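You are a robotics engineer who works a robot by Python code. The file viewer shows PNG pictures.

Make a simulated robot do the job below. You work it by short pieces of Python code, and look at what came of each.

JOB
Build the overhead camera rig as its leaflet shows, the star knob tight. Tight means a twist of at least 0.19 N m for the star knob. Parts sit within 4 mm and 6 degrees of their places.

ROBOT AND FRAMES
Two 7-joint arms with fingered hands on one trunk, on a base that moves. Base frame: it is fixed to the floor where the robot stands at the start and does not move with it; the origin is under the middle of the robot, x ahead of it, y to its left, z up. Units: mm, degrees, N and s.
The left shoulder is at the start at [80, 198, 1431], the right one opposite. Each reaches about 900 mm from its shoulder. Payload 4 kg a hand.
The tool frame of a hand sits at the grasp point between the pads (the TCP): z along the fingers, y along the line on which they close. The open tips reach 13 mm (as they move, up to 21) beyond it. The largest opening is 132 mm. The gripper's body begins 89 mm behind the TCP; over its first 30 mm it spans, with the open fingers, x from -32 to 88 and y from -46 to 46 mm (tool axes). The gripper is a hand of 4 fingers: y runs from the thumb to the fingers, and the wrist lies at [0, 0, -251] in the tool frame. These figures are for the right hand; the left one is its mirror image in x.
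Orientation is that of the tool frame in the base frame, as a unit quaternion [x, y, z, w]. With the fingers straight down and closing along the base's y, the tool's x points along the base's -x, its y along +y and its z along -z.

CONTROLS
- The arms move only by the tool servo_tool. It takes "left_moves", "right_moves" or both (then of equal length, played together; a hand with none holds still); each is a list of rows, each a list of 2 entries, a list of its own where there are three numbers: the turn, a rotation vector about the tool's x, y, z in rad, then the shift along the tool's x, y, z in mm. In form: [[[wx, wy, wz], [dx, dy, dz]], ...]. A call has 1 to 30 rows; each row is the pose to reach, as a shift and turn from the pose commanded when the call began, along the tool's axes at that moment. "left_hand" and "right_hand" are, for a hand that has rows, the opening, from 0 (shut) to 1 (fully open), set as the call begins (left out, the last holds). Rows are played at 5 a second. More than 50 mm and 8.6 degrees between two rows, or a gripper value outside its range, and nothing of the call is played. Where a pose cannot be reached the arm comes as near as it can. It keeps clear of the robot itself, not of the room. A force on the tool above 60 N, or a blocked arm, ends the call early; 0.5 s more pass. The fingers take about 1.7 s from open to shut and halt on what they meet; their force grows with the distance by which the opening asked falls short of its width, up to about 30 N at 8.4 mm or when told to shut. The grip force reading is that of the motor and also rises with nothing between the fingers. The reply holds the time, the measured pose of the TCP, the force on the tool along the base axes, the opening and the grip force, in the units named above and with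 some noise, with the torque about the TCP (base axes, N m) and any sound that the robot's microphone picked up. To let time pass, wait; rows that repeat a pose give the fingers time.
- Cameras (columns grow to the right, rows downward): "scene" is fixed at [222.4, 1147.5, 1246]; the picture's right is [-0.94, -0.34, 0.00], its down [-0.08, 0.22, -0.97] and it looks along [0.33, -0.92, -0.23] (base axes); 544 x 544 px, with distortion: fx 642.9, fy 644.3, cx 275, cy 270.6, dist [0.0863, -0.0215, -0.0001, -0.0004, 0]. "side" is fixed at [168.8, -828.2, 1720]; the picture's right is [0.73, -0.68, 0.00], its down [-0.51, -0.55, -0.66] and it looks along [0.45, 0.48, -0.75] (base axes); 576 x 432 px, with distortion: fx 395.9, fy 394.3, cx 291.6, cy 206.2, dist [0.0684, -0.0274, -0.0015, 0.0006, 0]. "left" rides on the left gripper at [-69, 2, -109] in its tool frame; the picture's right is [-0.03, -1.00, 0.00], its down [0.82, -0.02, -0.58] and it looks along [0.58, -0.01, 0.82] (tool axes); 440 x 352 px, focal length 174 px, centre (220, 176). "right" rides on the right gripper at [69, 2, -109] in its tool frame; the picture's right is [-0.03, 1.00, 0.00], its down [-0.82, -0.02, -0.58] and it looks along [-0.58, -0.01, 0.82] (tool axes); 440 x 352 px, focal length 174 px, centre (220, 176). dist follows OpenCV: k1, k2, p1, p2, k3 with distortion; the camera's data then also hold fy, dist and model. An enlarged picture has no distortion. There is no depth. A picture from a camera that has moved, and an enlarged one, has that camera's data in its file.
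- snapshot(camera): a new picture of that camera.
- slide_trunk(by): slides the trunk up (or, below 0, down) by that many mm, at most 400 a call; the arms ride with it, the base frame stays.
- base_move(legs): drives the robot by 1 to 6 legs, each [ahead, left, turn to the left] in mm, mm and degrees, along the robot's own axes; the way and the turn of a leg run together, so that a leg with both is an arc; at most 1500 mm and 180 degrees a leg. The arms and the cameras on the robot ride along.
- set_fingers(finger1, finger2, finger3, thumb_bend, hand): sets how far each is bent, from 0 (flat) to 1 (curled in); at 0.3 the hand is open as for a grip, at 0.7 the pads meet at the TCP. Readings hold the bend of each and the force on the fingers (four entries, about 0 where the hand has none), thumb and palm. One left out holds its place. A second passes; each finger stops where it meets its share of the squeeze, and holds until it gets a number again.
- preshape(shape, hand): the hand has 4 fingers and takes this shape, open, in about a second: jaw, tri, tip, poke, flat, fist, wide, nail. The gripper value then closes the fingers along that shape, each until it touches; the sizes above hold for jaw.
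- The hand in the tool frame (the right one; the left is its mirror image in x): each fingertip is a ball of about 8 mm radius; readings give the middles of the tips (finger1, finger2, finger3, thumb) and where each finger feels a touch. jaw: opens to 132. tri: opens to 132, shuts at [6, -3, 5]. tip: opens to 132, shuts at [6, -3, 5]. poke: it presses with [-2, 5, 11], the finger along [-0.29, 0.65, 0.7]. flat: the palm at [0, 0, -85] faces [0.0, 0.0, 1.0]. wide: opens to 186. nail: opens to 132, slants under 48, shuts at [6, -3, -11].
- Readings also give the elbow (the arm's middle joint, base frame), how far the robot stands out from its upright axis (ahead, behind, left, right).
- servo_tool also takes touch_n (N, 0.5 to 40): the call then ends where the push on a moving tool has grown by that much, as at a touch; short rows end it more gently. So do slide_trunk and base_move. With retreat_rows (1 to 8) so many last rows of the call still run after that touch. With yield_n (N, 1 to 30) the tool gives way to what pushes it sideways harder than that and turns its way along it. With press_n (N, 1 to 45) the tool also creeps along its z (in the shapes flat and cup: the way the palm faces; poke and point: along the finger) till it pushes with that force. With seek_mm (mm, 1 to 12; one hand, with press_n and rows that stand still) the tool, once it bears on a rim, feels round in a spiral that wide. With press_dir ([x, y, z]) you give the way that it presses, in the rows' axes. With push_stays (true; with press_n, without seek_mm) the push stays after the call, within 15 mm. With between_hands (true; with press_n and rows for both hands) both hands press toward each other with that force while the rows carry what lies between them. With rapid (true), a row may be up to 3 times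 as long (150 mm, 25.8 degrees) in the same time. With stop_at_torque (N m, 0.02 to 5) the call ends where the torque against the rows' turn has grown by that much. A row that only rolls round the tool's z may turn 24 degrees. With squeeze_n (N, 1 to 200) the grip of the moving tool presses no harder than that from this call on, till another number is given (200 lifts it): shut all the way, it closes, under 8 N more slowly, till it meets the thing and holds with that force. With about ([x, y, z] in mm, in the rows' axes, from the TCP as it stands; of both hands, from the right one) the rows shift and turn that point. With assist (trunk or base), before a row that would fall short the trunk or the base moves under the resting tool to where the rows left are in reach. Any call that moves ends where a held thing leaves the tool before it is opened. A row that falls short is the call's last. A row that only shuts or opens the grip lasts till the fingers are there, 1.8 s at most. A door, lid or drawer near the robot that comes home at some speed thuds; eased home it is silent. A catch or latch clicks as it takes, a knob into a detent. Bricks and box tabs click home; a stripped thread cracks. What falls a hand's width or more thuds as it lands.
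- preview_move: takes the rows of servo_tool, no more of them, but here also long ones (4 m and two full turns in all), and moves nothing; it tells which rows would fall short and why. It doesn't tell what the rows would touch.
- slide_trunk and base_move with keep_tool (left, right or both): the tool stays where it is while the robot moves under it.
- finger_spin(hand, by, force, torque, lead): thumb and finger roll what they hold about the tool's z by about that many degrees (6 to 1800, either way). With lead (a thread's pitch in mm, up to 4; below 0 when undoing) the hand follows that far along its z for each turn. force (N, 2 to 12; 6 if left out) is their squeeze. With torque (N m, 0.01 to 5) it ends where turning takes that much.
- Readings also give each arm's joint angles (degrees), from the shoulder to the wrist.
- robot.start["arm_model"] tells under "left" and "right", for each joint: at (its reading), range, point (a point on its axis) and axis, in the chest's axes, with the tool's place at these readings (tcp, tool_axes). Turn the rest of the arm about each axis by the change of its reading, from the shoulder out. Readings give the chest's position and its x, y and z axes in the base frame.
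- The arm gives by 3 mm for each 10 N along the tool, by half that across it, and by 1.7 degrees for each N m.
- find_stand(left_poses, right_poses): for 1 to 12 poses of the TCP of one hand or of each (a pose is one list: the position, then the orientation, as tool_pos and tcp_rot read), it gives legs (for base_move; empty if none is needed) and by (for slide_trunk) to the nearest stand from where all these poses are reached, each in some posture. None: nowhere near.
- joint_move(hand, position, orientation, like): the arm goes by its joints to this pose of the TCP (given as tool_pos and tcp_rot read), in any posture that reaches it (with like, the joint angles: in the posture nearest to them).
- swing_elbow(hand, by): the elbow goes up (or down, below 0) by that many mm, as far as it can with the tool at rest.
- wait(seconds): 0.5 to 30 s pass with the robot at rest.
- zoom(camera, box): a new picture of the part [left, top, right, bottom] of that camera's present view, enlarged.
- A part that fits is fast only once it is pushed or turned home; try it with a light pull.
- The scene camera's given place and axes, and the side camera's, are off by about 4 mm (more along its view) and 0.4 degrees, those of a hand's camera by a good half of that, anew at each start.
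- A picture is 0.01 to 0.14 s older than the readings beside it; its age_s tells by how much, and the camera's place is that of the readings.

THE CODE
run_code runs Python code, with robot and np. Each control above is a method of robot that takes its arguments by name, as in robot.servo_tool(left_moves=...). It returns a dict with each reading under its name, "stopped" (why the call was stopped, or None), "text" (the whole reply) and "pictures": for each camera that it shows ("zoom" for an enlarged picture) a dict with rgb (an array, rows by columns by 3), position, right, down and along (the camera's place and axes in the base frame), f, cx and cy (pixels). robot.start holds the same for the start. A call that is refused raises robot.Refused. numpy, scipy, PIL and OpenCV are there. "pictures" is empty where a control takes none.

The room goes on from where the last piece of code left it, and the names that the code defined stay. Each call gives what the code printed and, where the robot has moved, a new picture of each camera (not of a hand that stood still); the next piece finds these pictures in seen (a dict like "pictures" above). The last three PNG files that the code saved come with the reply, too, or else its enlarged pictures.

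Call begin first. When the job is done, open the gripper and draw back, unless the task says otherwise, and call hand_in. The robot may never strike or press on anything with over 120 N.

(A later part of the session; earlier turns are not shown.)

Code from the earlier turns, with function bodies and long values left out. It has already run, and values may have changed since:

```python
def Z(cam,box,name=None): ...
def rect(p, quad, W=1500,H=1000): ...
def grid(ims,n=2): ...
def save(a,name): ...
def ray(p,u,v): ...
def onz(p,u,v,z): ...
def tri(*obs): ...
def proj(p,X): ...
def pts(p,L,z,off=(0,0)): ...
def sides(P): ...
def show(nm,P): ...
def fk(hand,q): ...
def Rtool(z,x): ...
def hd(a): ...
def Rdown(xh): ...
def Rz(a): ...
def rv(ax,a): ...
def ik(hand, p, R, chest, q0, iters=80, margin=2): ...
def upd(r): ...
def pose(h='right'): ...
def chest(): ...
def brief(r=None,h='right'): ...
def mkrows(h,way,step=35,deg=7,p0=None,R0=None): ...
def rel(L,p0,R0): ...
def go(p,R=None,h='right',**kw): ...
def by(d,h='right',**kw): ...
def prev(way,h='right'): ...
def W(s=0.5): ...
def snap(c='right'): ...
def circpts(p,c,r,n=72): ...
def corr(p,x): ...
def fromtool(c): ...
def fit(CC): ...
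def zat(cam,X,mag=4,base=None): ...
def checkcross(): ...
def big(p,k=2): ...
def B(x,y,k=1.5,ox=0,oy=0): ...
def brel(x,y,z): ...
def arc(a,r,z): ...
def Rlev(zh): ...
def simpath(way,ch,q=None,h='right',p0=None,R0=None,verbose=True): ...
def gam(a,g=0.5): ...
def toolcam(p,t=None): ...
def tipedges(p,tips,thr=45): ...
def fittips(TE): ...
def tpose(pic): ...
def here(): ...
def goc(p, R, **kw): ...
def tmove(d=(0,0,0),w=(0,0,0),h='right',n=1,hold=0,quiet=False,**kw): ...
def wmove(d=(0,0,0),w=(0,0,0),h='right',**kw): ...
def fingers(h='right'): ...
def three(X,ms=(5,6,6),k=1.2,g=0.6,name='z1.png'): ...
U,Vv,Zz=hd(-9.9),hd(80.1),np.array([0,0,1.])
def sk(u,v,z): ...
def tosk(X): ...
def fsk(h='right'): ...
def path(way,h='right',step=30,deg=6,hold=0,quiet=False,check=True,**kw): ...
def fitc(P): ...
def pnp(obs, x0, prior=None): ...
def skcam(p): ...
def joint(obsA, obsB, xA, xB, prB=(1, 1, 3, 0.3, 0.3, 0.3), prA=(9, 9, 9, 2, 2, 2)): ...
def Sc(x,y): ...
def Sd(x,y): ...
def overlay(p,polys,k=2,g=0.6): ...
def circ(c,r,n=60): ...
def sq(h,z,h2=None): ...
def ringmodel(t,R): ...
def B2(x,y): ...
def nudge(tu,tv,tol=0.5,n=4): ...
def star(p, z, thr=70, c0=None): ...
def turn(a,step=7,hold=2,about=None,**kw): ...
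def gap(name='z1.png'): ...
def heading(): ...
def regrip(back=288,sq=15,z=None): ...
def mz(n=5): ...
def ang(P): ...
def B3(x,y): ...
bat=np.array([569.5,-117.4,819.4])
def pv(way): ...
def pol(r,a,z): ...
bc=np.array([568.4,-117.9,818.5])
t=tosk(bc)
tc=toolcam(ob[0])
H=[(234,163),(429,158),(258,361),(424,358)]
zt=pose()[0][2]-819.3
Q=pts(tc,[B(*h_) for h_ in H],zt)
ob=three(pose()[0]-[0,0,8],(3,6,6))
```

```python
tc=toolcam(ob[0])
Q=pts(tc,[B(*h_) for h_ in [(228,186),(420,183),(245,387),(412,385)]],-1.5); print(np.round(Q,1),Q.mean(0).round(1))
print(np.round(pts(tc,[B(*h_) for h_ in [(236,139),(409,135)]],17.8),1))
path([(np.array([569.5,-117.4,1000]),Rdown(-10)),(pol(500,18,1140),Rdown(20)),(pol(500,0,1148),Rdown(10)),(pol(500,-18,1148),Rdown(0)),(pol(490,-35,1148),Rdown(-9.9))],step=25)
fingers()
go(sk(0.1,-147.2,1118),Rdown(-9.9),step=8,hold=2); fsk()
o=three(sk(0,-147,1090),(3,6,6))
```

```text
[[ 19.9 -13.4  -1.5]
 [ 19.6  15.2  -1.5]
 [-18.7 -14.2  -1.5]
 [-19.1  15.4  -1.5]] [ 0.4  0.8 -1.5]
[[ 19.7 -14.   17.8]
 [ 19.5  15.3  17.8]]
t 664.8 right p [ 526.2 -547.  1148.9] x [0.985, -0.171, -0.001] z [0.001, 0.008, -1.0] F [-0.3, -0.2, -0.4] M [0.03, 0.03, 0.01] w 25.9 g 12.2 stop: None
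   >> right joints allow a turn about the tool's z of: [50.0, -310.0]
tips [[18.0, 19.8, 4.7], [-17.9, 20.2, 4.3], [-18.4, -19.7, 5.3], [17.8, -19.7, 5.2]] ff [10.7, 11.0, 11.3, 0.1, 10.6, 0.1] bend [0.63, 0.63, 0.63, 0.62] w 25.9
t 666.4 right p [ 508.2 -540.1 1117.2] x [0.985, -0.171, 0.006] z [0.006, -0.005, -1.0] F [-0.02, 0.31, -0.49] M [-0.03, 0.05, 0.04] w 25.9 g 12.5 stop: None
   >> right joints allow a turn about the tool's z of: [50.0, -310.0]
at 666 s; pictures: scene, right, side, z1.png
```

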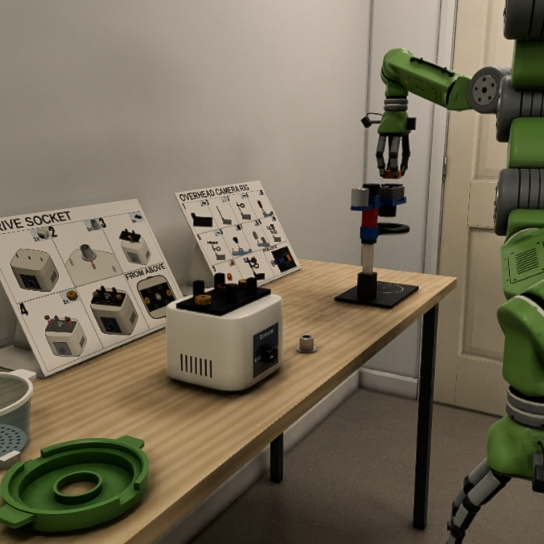

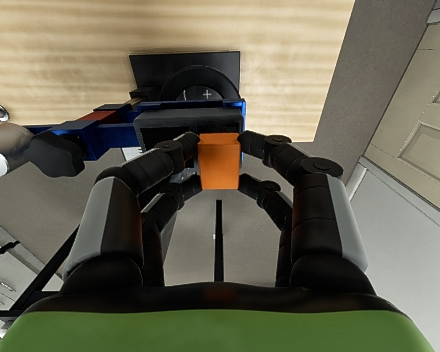

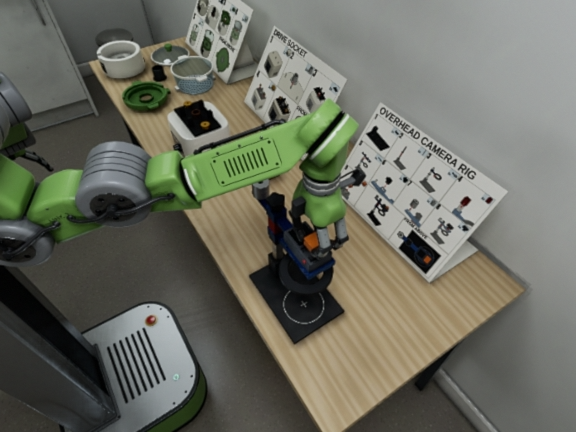

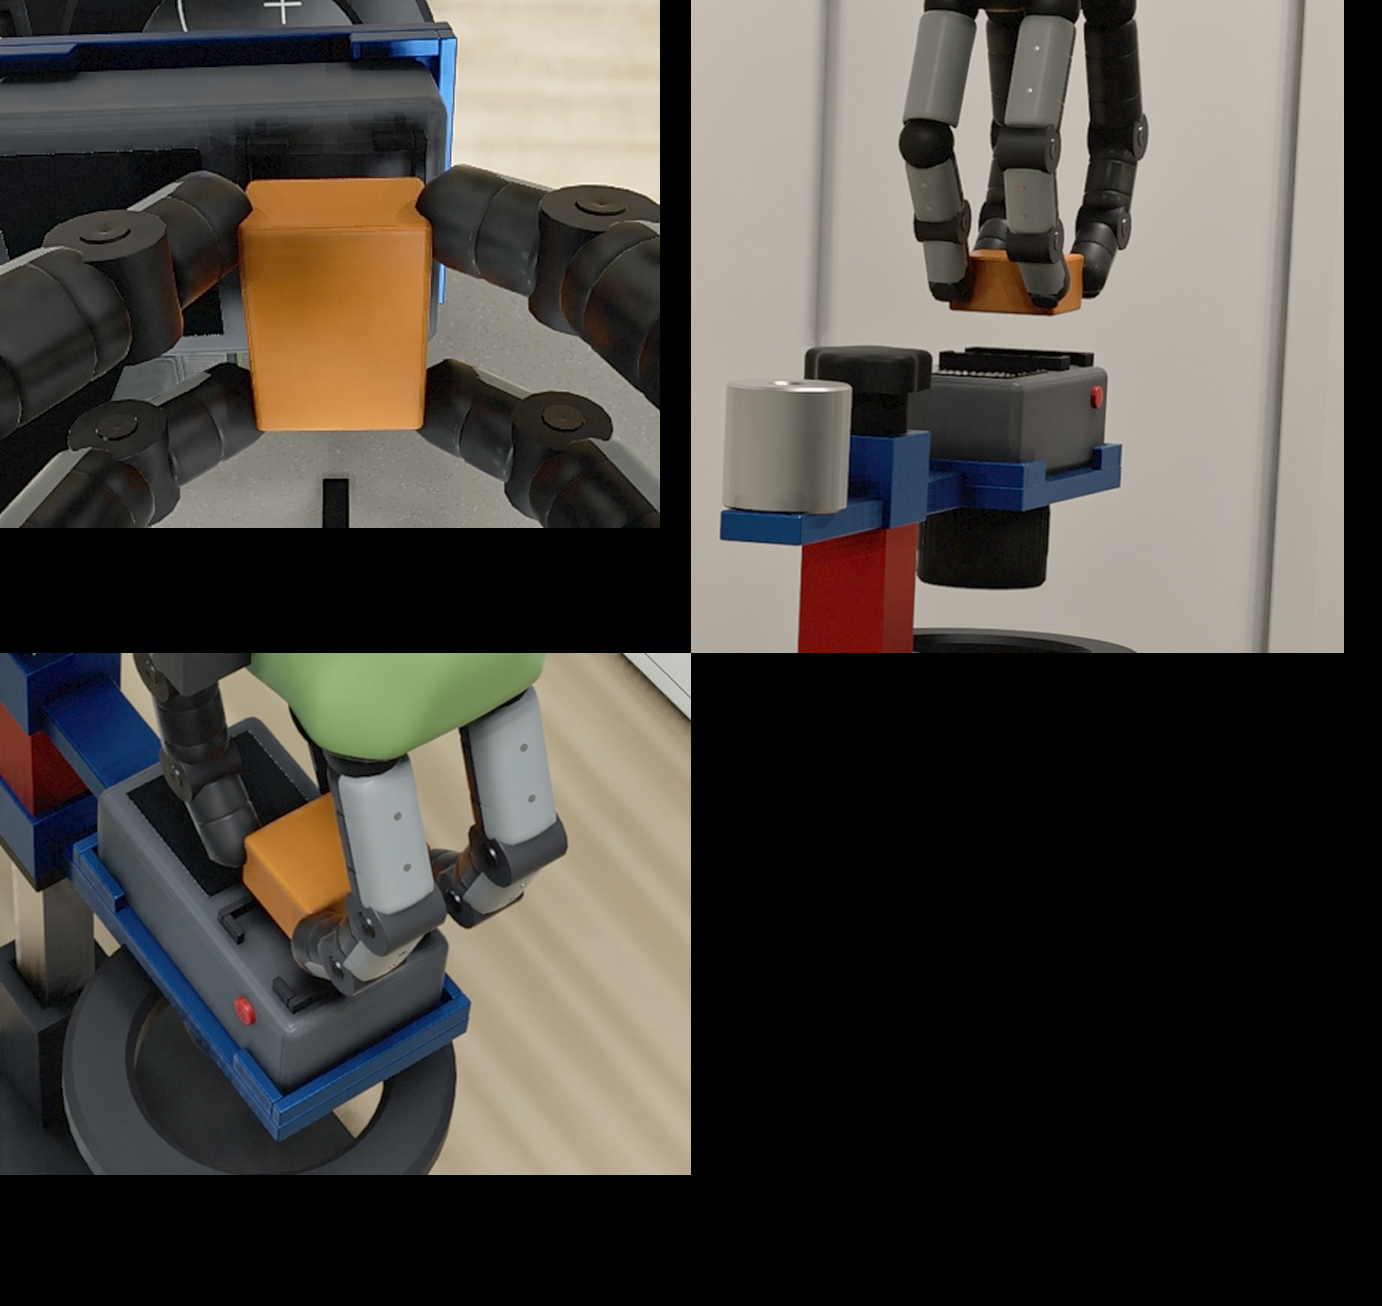

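```python
go(sk(-0.3,-146.4,1105),Rdown(-9.9),step=4,hold=2,touch_n=3); nudge(-0.3,-146.4,0.4,3); fsk(); print(heading())
b=snap('right'); oh=zat('right',sk(21,-147,1085),6,b)
o=[oh,zat('scene',sk(0,-147,1088),6),zat('side',sk(-10,-147,1088),6)]
def crop(p,X,w,h,k):
    u,v=proj(p,X); u=int(round(u)); v=int(round(v)); x0=max(0,u-w//2); y0=max(0,v-h//2)
    import cv2
    return cv2.resize(p['rgb'][y0:y0+h,x0:x0+w],None,fx=k,fy=k,interpolation=cv2.INTER_CUBIC),(x0,y0,k)
c0,k0=crop(o[0],sk(21,-147,1085),340,200,2.5); c1,k1=crop(o[1],sk(0,-147,1088),200,120,4.2); c2,k2=crop(o[2],sk(-5,-147,1088),260,200,3.2)
print(k0,k1,k2,c0.shape,c1.shape,c2.shape)
save(gam(grid([c0,c1,c2],2),0.5),'z1.png')
```

```text
t 668.1 right p [ 508.2 -541.6 1105. ] x [0.985, -0.171, -0.002] z [-0.002, 0.002, -1.0] F [-0.01, 0.3, -0.39] M [-0.04, -0.04, -0.02] w 25.9 g 12.0 stop: None
   >> right joints allow a turn about the tool's z of: [50.0, -310.0]
 nudge pos [   1.2 -145.7 1105.3] F [-0.3, -0.3, -0.4] M [0.02, -0.03, 0.0]
 nudge pos [  -0.9 -145.5 1105.2] F [-0.1, -0.3, -0.4] M [-0.03, -0.01, 0.03]
 nudge pos [  -0.8 -147.4 1105.8] F [-0.1, -0.4, -0.3] M [-0.02, -0.01, 0.0]
-9.984049429137553
(47, 81, 2.5) (169, 217, 4.2) (153, 105, 3.2) (500, 850, 3) (504, 840, 3) (640, 832, 3)
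at 670 s; pictures: scene, right, side, z1.png
```

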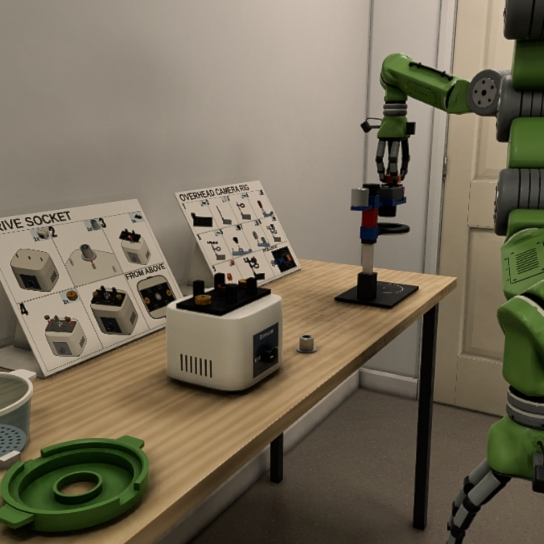

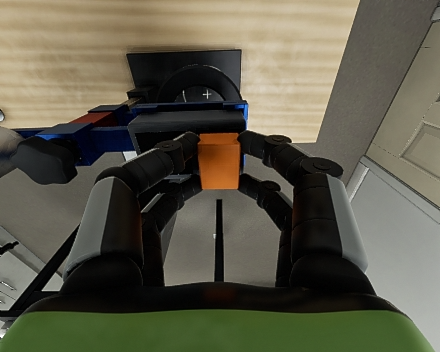

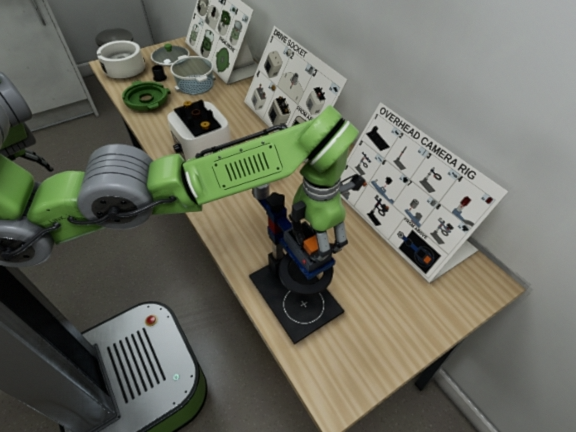

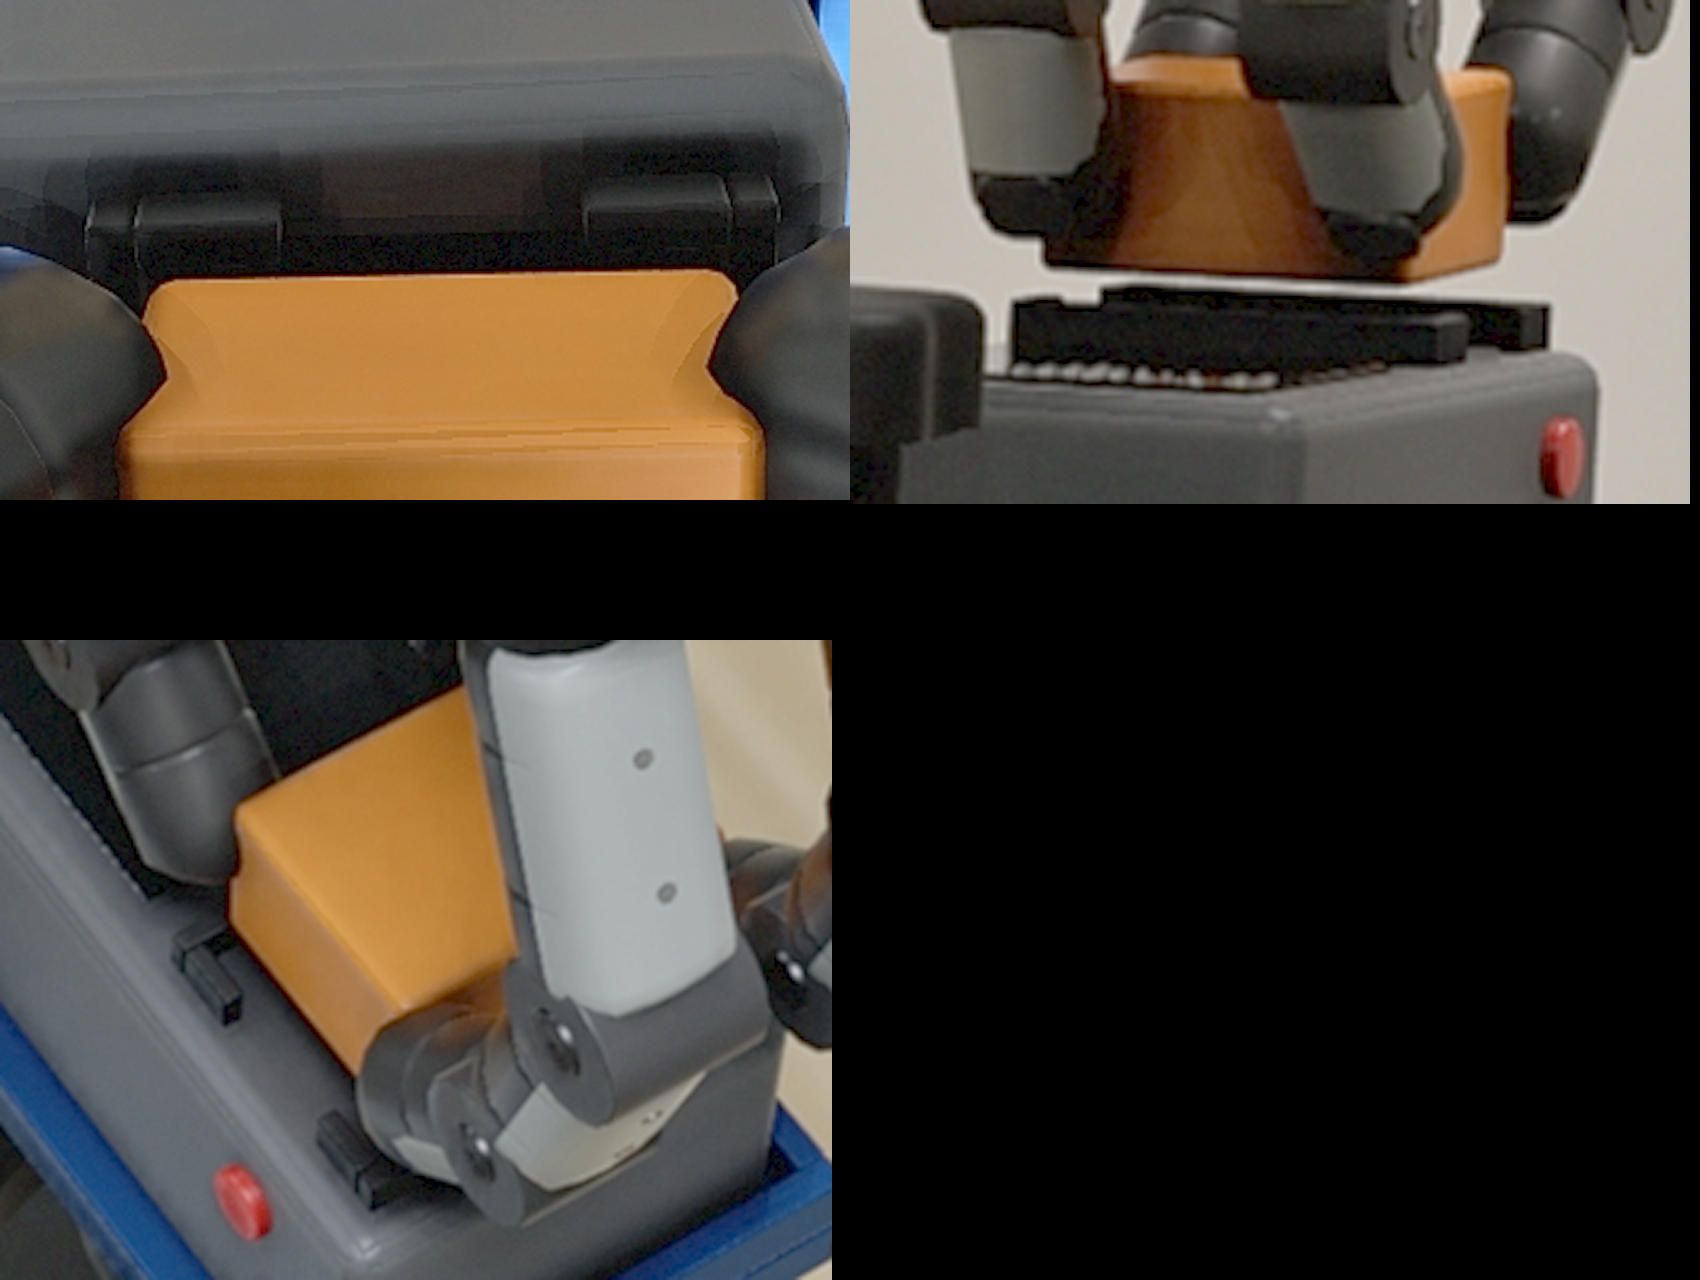

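```python
def cp(k,x,y,ox=0,oy=0): return (k[0]+(x-ox+0.5)/k[2]-0.5,k[1]+(y-oy+0.5)/k[2]-0.5)
zb=pose()[0][2]-17.8
for n,(x,y),z in [('wall outer top L',(92,229),1084.2),('wall outer top R',(778,207),1084.2),('short wall inner L',(280,251),1084.2),('short wall inner R',(585,240),1084.2),('short outer L',(280,224),1084.2),('short outer R',(587,213),1084.2),('bat L',(146,282),zb),('bat R',(738,268),zb)]:
    print(n,np.round(tosk(onz(o[0],*cp(k0,x,y),z)),1))
for n,(x,y),z in [('wall outer top near',(172,958),1084.2),('short wall end inner',(241,1000),1084.2),('short wall end outer',(224,1007),1084.2),('far outer',(372,1194),1084.2),('bat bottom near',(231,918),zb),('bat bottom mid',(355,1073),zb),('bat top near',(238,806),zb+19.3),('bat top far',(402,1012),zb+19.3)]:
    print(n,np.round(tosk(onz(o[2],*cp(k2,x,y,0,640),z)),1))
```

```text
wall outer top L [  22.4 -129.9 1084.2]
wall outer top R [  22.5 -165.  1084.2]
short wall inner L [  20.9 -139.4 1084.2]
short wall inner R [  21.1 -155.2 1084.2]
short outer L [  22.4 -139.5 1084.2]
short outer R [  22.5 -155.3 1084.2]
bat L [  20.9 -132.9 1088. ]
bat R [  20.8 -162.7 1088. ]
wall outer top near [ -24.1 -131.  1084.2]
short wall end inner [ -21.1 -139.2 1084.2]
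short wall end outer [ -23.1 -138.9 1084.2]
far outer [ -23.4 -165.7 1084.2]
bat bottom near [ -17.8 -132.3 1088. ]
bat bottom mid [ -18.1 -154.9 1088. ]
bat top near [ -17.6 -132.3 1107.3]
bat top far [ -18.2 -161.8 1107.3]
at 670 s; pictures: none, as the robot has not moved
```

```python
nudge(-2.2,-147.0,0.4,4); fsk()
wmove((0,0,-2.5),n=2,hold=2,touch_n=2); print(fsk())
def look():
    global o,k0,k1,k2
    b=snap('right'); oh=zat('right',sk(21,-147,1085),6,b)
    o=[oh,zat('scene',sk(0,-147,1088),6),zat('side',sk(-10,-147,1088),6)]
    c0,k0=crop(o[0],sk(21,-147,1085),340,200,2.5); c1,k1=crop(o[1],sk(0,-147,1088),200,120,4.2); c2,k2=crop(o[2],sk(-5,-147,1088),260,200,3.2)
    save(gam(grid([c0,c1,c2],2),0.5),'z1.png')
look()
```

```text
nudge pos [  -1.6 -147.4 1105.5] F [-0.4, -0.5, -0.8] M [-0.01, 0.02, 0.01]
 nudge pos [  -1.4 -147.3 1105.6] F [-0.1, -0.4, -0.3] M [0.02, 0.02, -0.01]
 nudge pos [  -3.2 -145.9 1105.3] F [-0.1, 0.1, -0.6] M [-0.02, 0.03, 0.01]
 nudge pos [  -1.9 -145.8 1105.4] F [0.2, -0.0, -0.8] M [-0.03, -0.01, 0.05]
t 674.0 right p [ 506.6 -540.4 1103.1] x [0.985, -0.171, -0.002] z [-0.002, 0.002, -1.0] F [-0.05, 0.12, -0.47] M [0.0, -0.01, 0.04] w 25.9 g 12.1 stop: None
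   >> right joints allow a turn about the tool's z of: [50.0, -310.0]
pos [  -2.  -147.2 1103.1] F [-0.1, 0.1, -0.5] M [0.0, -0.01, 0.04]
at 674 s; pictures: scene, side, z1.png
```

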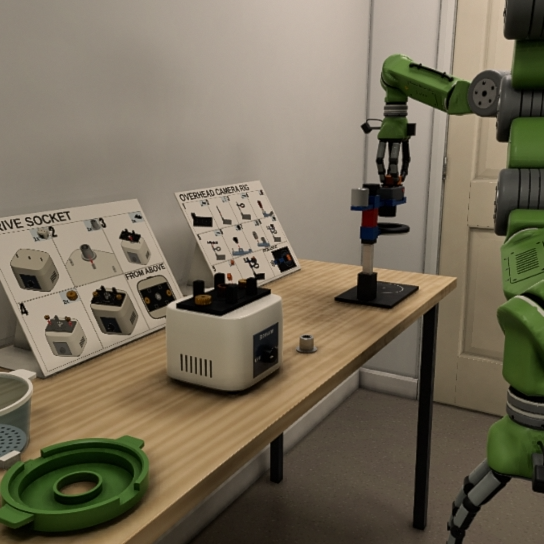

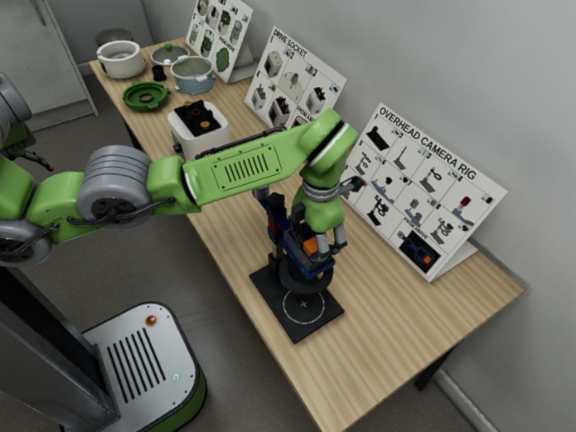

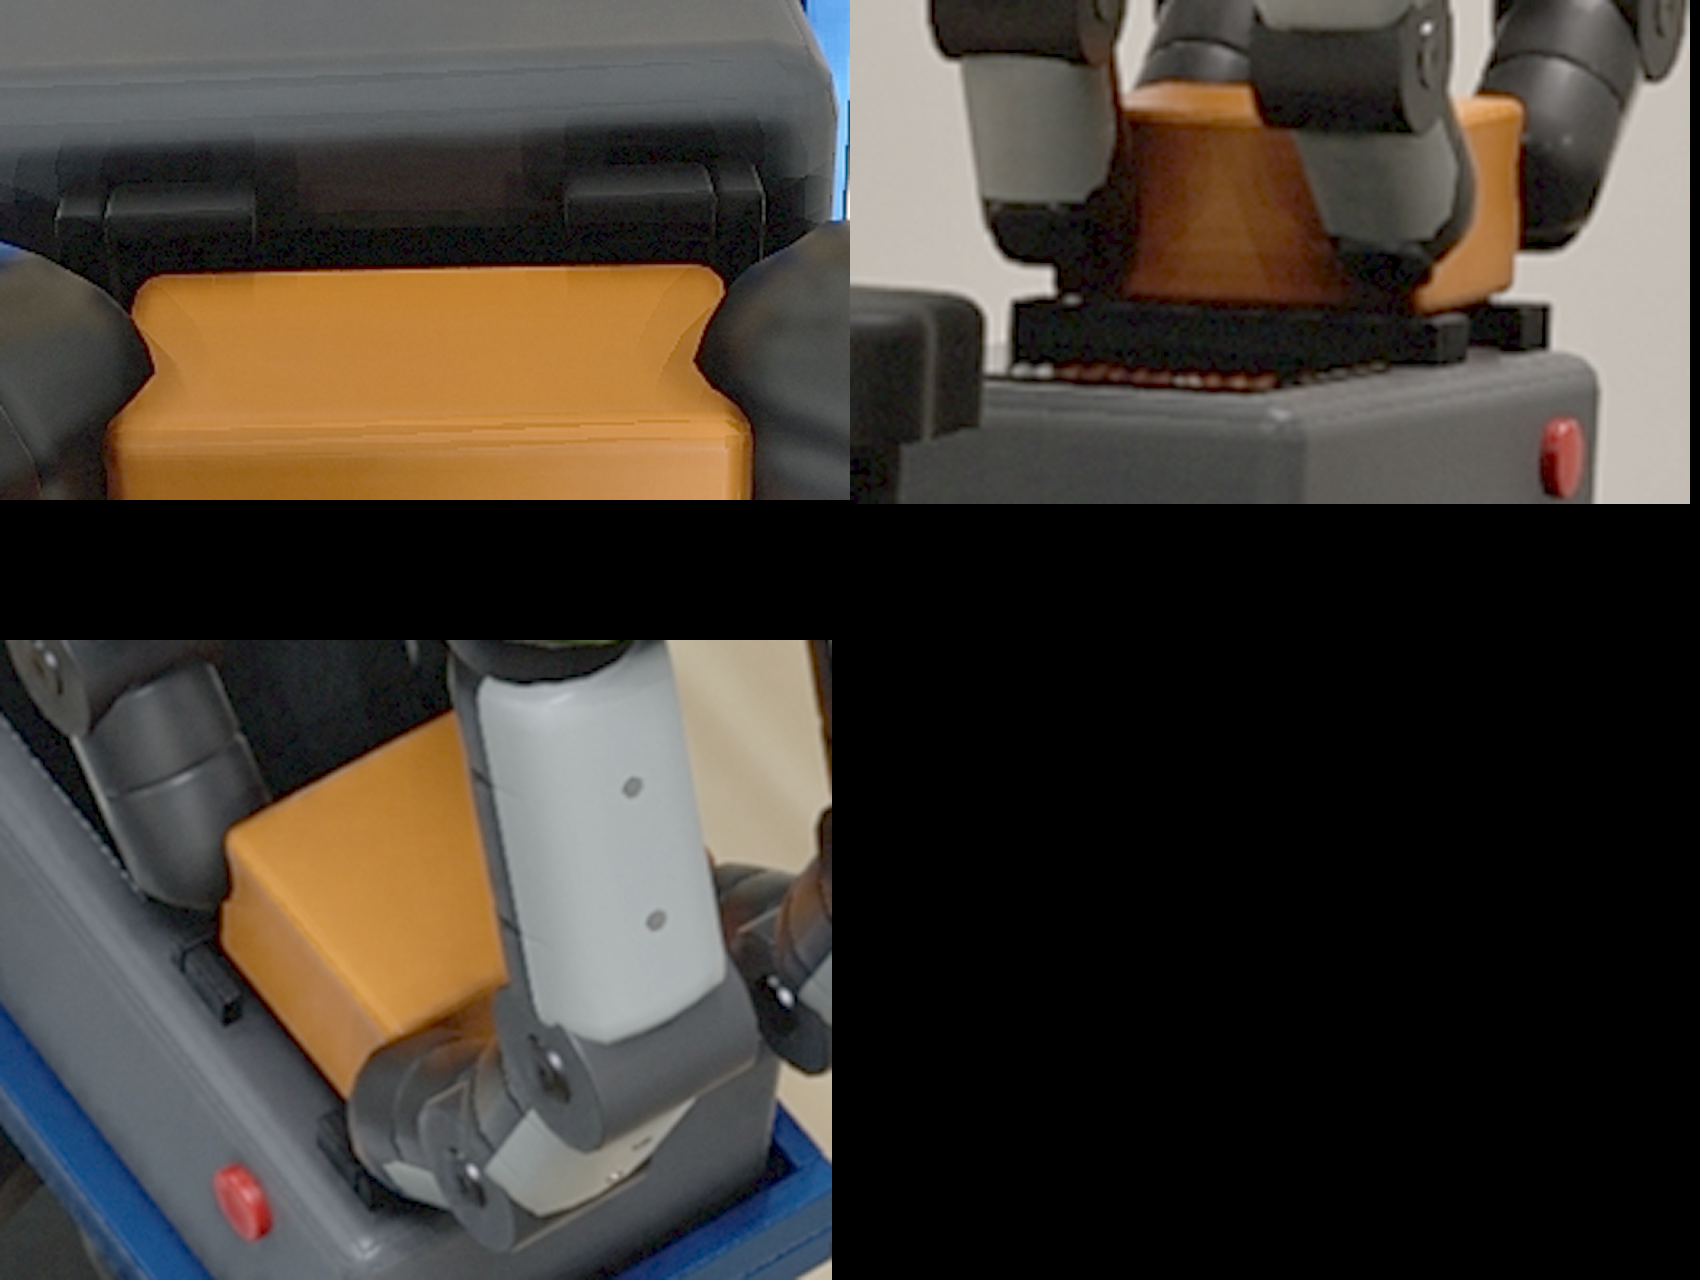

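```python
wmove(0.8*Vv,hold=2,quiet=True); print(fsk())
for i in range(5):
    r=wmove((0,0,-1.5),n=1,hold=2,quiet=True); print(fsk())
    if np.linalg.norm(r['right_mean force'])>1.6: break
look()
```

```text
pos [  -1.6 -147.2 1103.6] F [0.2, 0.1, -0.4] M [-0.01, 0.01, 0.0]
pos [  -1.2 -146.8 1100.2] F [-0.2, -0.3, -0.2] M [-0.0, 0.02, 0.01]
pos [  -1.8 -144.9 1099.2] F [-0.3, -0.4, -0.2] M [-0.04, -0.01, 0.01]
pos [  -1.2 -145.6 1098.1] F [0.1, -0.5, -0.4] M [-0.02, 0.03, 0.03]
pos [  -0.9 -145.6 1097.1] F [0.0, -1.0, 1.1] M [-0.01, 0.02, 0.03]
pos [  -1.3 -147.5 1096.1] F [-0.0, -1.1, 1.8] M [0.08, -0.01, 0.01]
at 678 s; pictures: scene, right, side, z1.png
```

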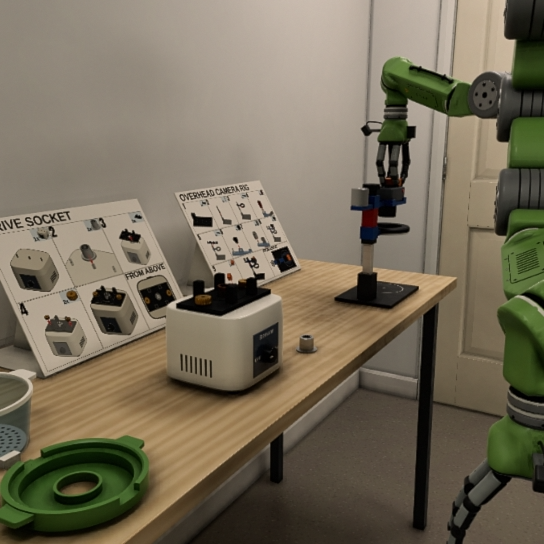

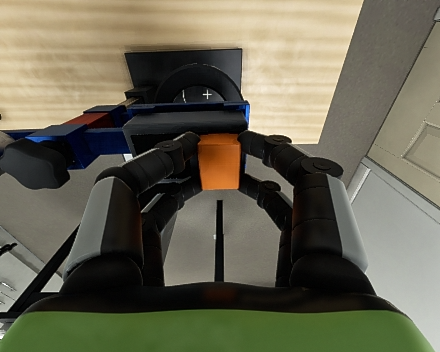

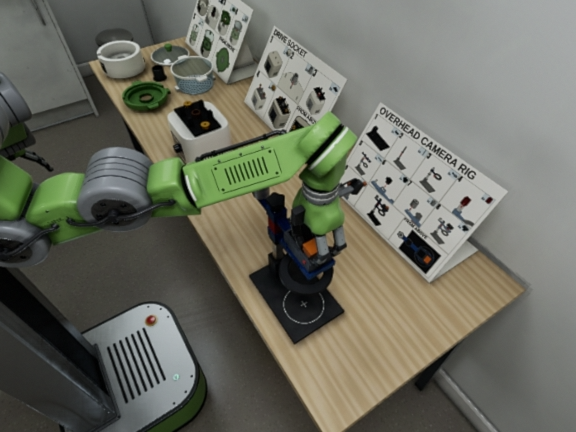

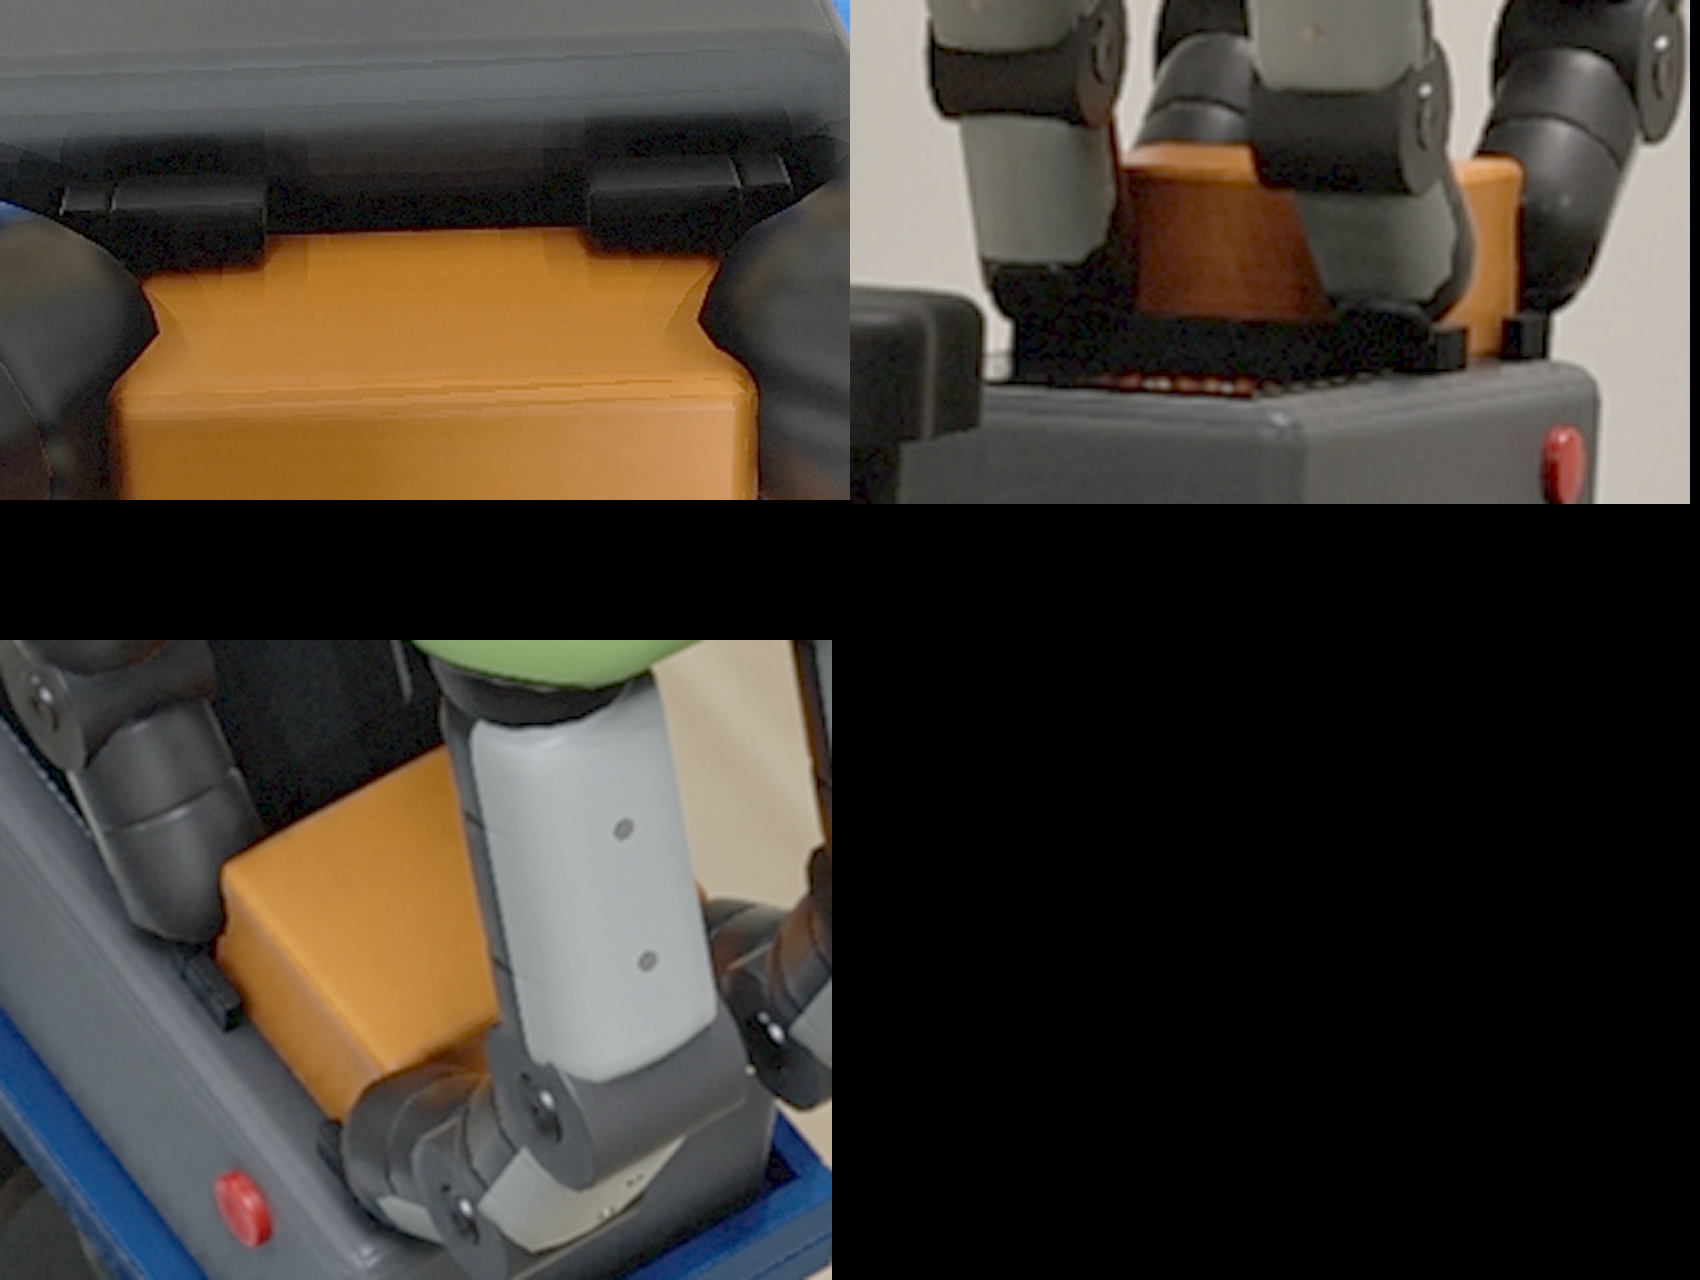

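```python
wmove((0,0,1.0),hold=2,quiet=True); print(fsk())
tmove(hold=6,right_hand=0.36); print(fsk()); fingers()
wmove((0,0,18),n=4,touch_n=4); print(fsk())
go(pol(490,-35,1155),Rdown(-9.9),step=12,hold=2)
o=three(sk(0,-125,1070),(2.5,6,6))
```

```text
pos [  -1.3 -147.4 1096.1] F [0.2, -1.1, 2.4] M [0.11, -0.03, 0.0]
t 681.5 right p [ 507.9 -538.3 1095.7] x [0.985, -0.171, -0.002] z [-0.002, 0.0, -1.0] F [-0.01, -0.55, 0.54] M [0.01, 0.0, 0.04] w 46.8 g 0.0 stop: None
   >> right joints allow a turn about the tool's z of: [50.0, -310.0]
pos [  -1.1 -144.9 1095.7] F [0.1, -0.5, 0.5] M [0.01, 0.0, 0.04]
tips [[18.6, 30.6, 4.5], [-18.2, 31.2, 4.9], [-18.3, -31.0, 5.2], [17.9, -31.0, 4.8]] ff [0.1, 0.0, 0.0, 0.0, 0.0, 0.1] bend [0.56, 0.56, 0.56, 0.56] w 46.8
t 682.7 right p [ 507.2 -539.7 1113.9] x [0.985, -0.171, -0.002] z [-0.002, 0.0, -1.0] F [0.1, 0.4, 0.9] M [0.01, -0.01, 0.01] w 46.8 g 0.0 stop: None
   >> right joints allow a turn about the tool's z of: [50.0, -310.0]
pos [  -1.5 -146.4 1113.9] F [0.0, 0.4, 0.9] M [0.01, -0.01, 0.01]
t 684.0 right p [ 526.1 -547.5 1155.3] x [0.985, -0.171, -0.004] z [-0.004, 0.002, -1.0] F [0.41, -0.15, 0.41] M [0.0, -0.02, 0.0] w 46.8 g 0.1 stop: None
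   >> right joints allow a turn about the tool's z of: [50.0, -310.0]
at 684 s; pictures: scene, right, side, z1.png
```

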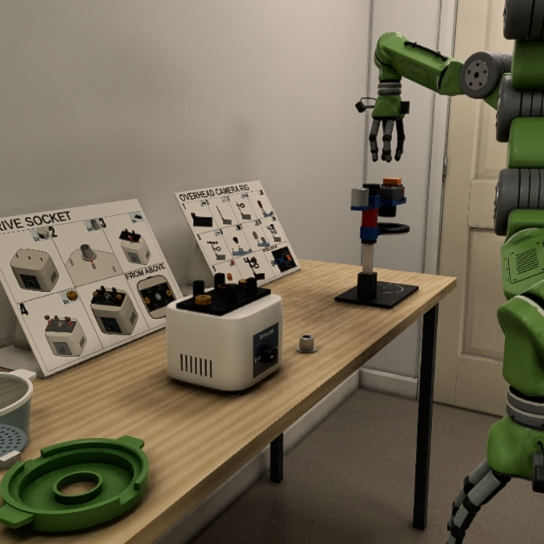

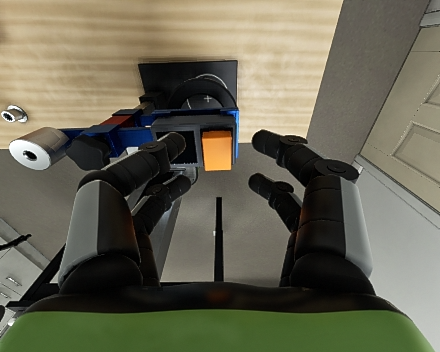

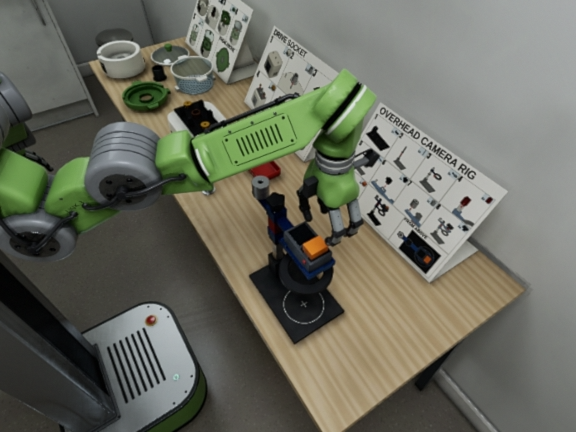

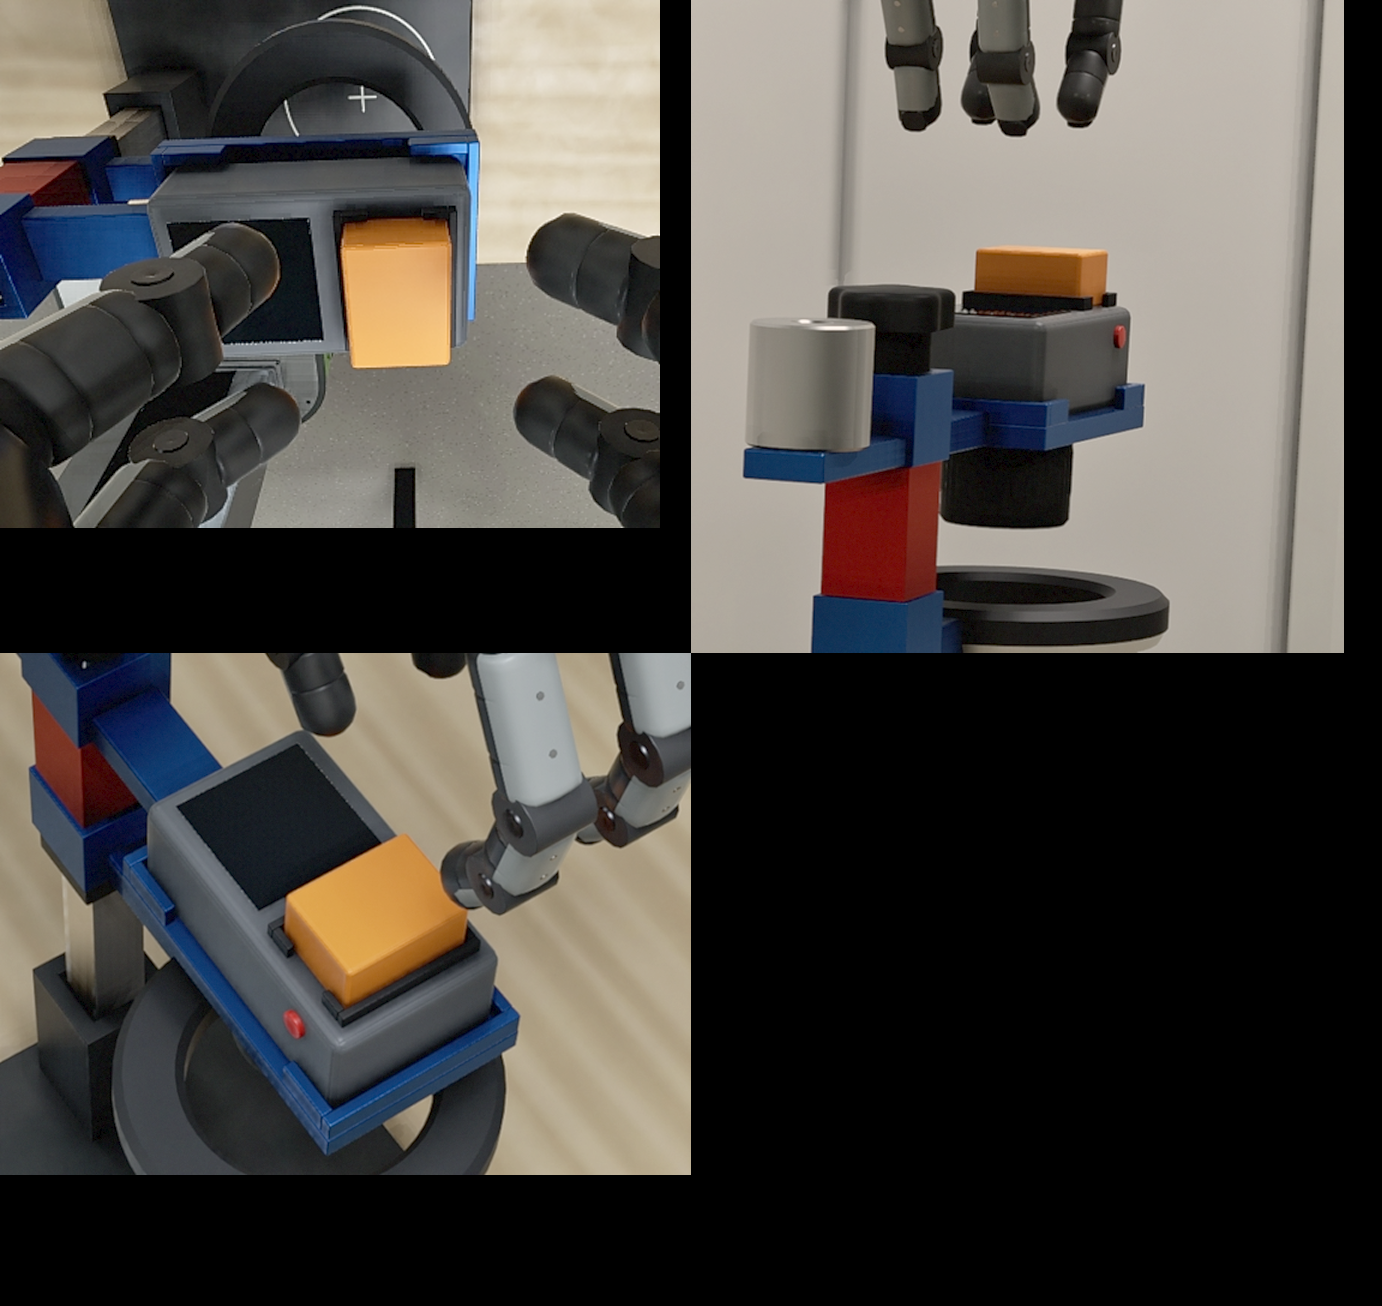

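```python
tmove(hold=5,right_hand=1.0,quiet=True)
path([(pol(490,-48,1150),Rdown(30)),(pol(490,-60,1140),Rdown(-30+60))],step=20,hold=2)
fs=zat('scene',sk(0,-45,950),3.4); fd=zat('side',sk(0,-45,950),2.6)
save(gam(grid([big(fs,1.7),big(fd,1.7)],2),0.7),'z1.png')
ls=Z('side',[325,95,515,285-47])
l2=Z('side',[345,178,415,231])
save(grid([big(ls,1.6),big(l2,1.6)],2),'z2.png')
```

```text
t 690.0 right p [ 369.8 -689.2 1140. ] x [0.868, 0.497, 0.005] z [0.003, 0.005, -1.0] F [-0.07, -0.21, 0.14] M [-0.02, 0.02, 0.0] w 131.3 g 0.0 stop: None
   >> right joints allow a turn about the tool's z of: [110.0, -240.0]
at 690 s; pictures: scene, right, side, z1.png, z2.png
```

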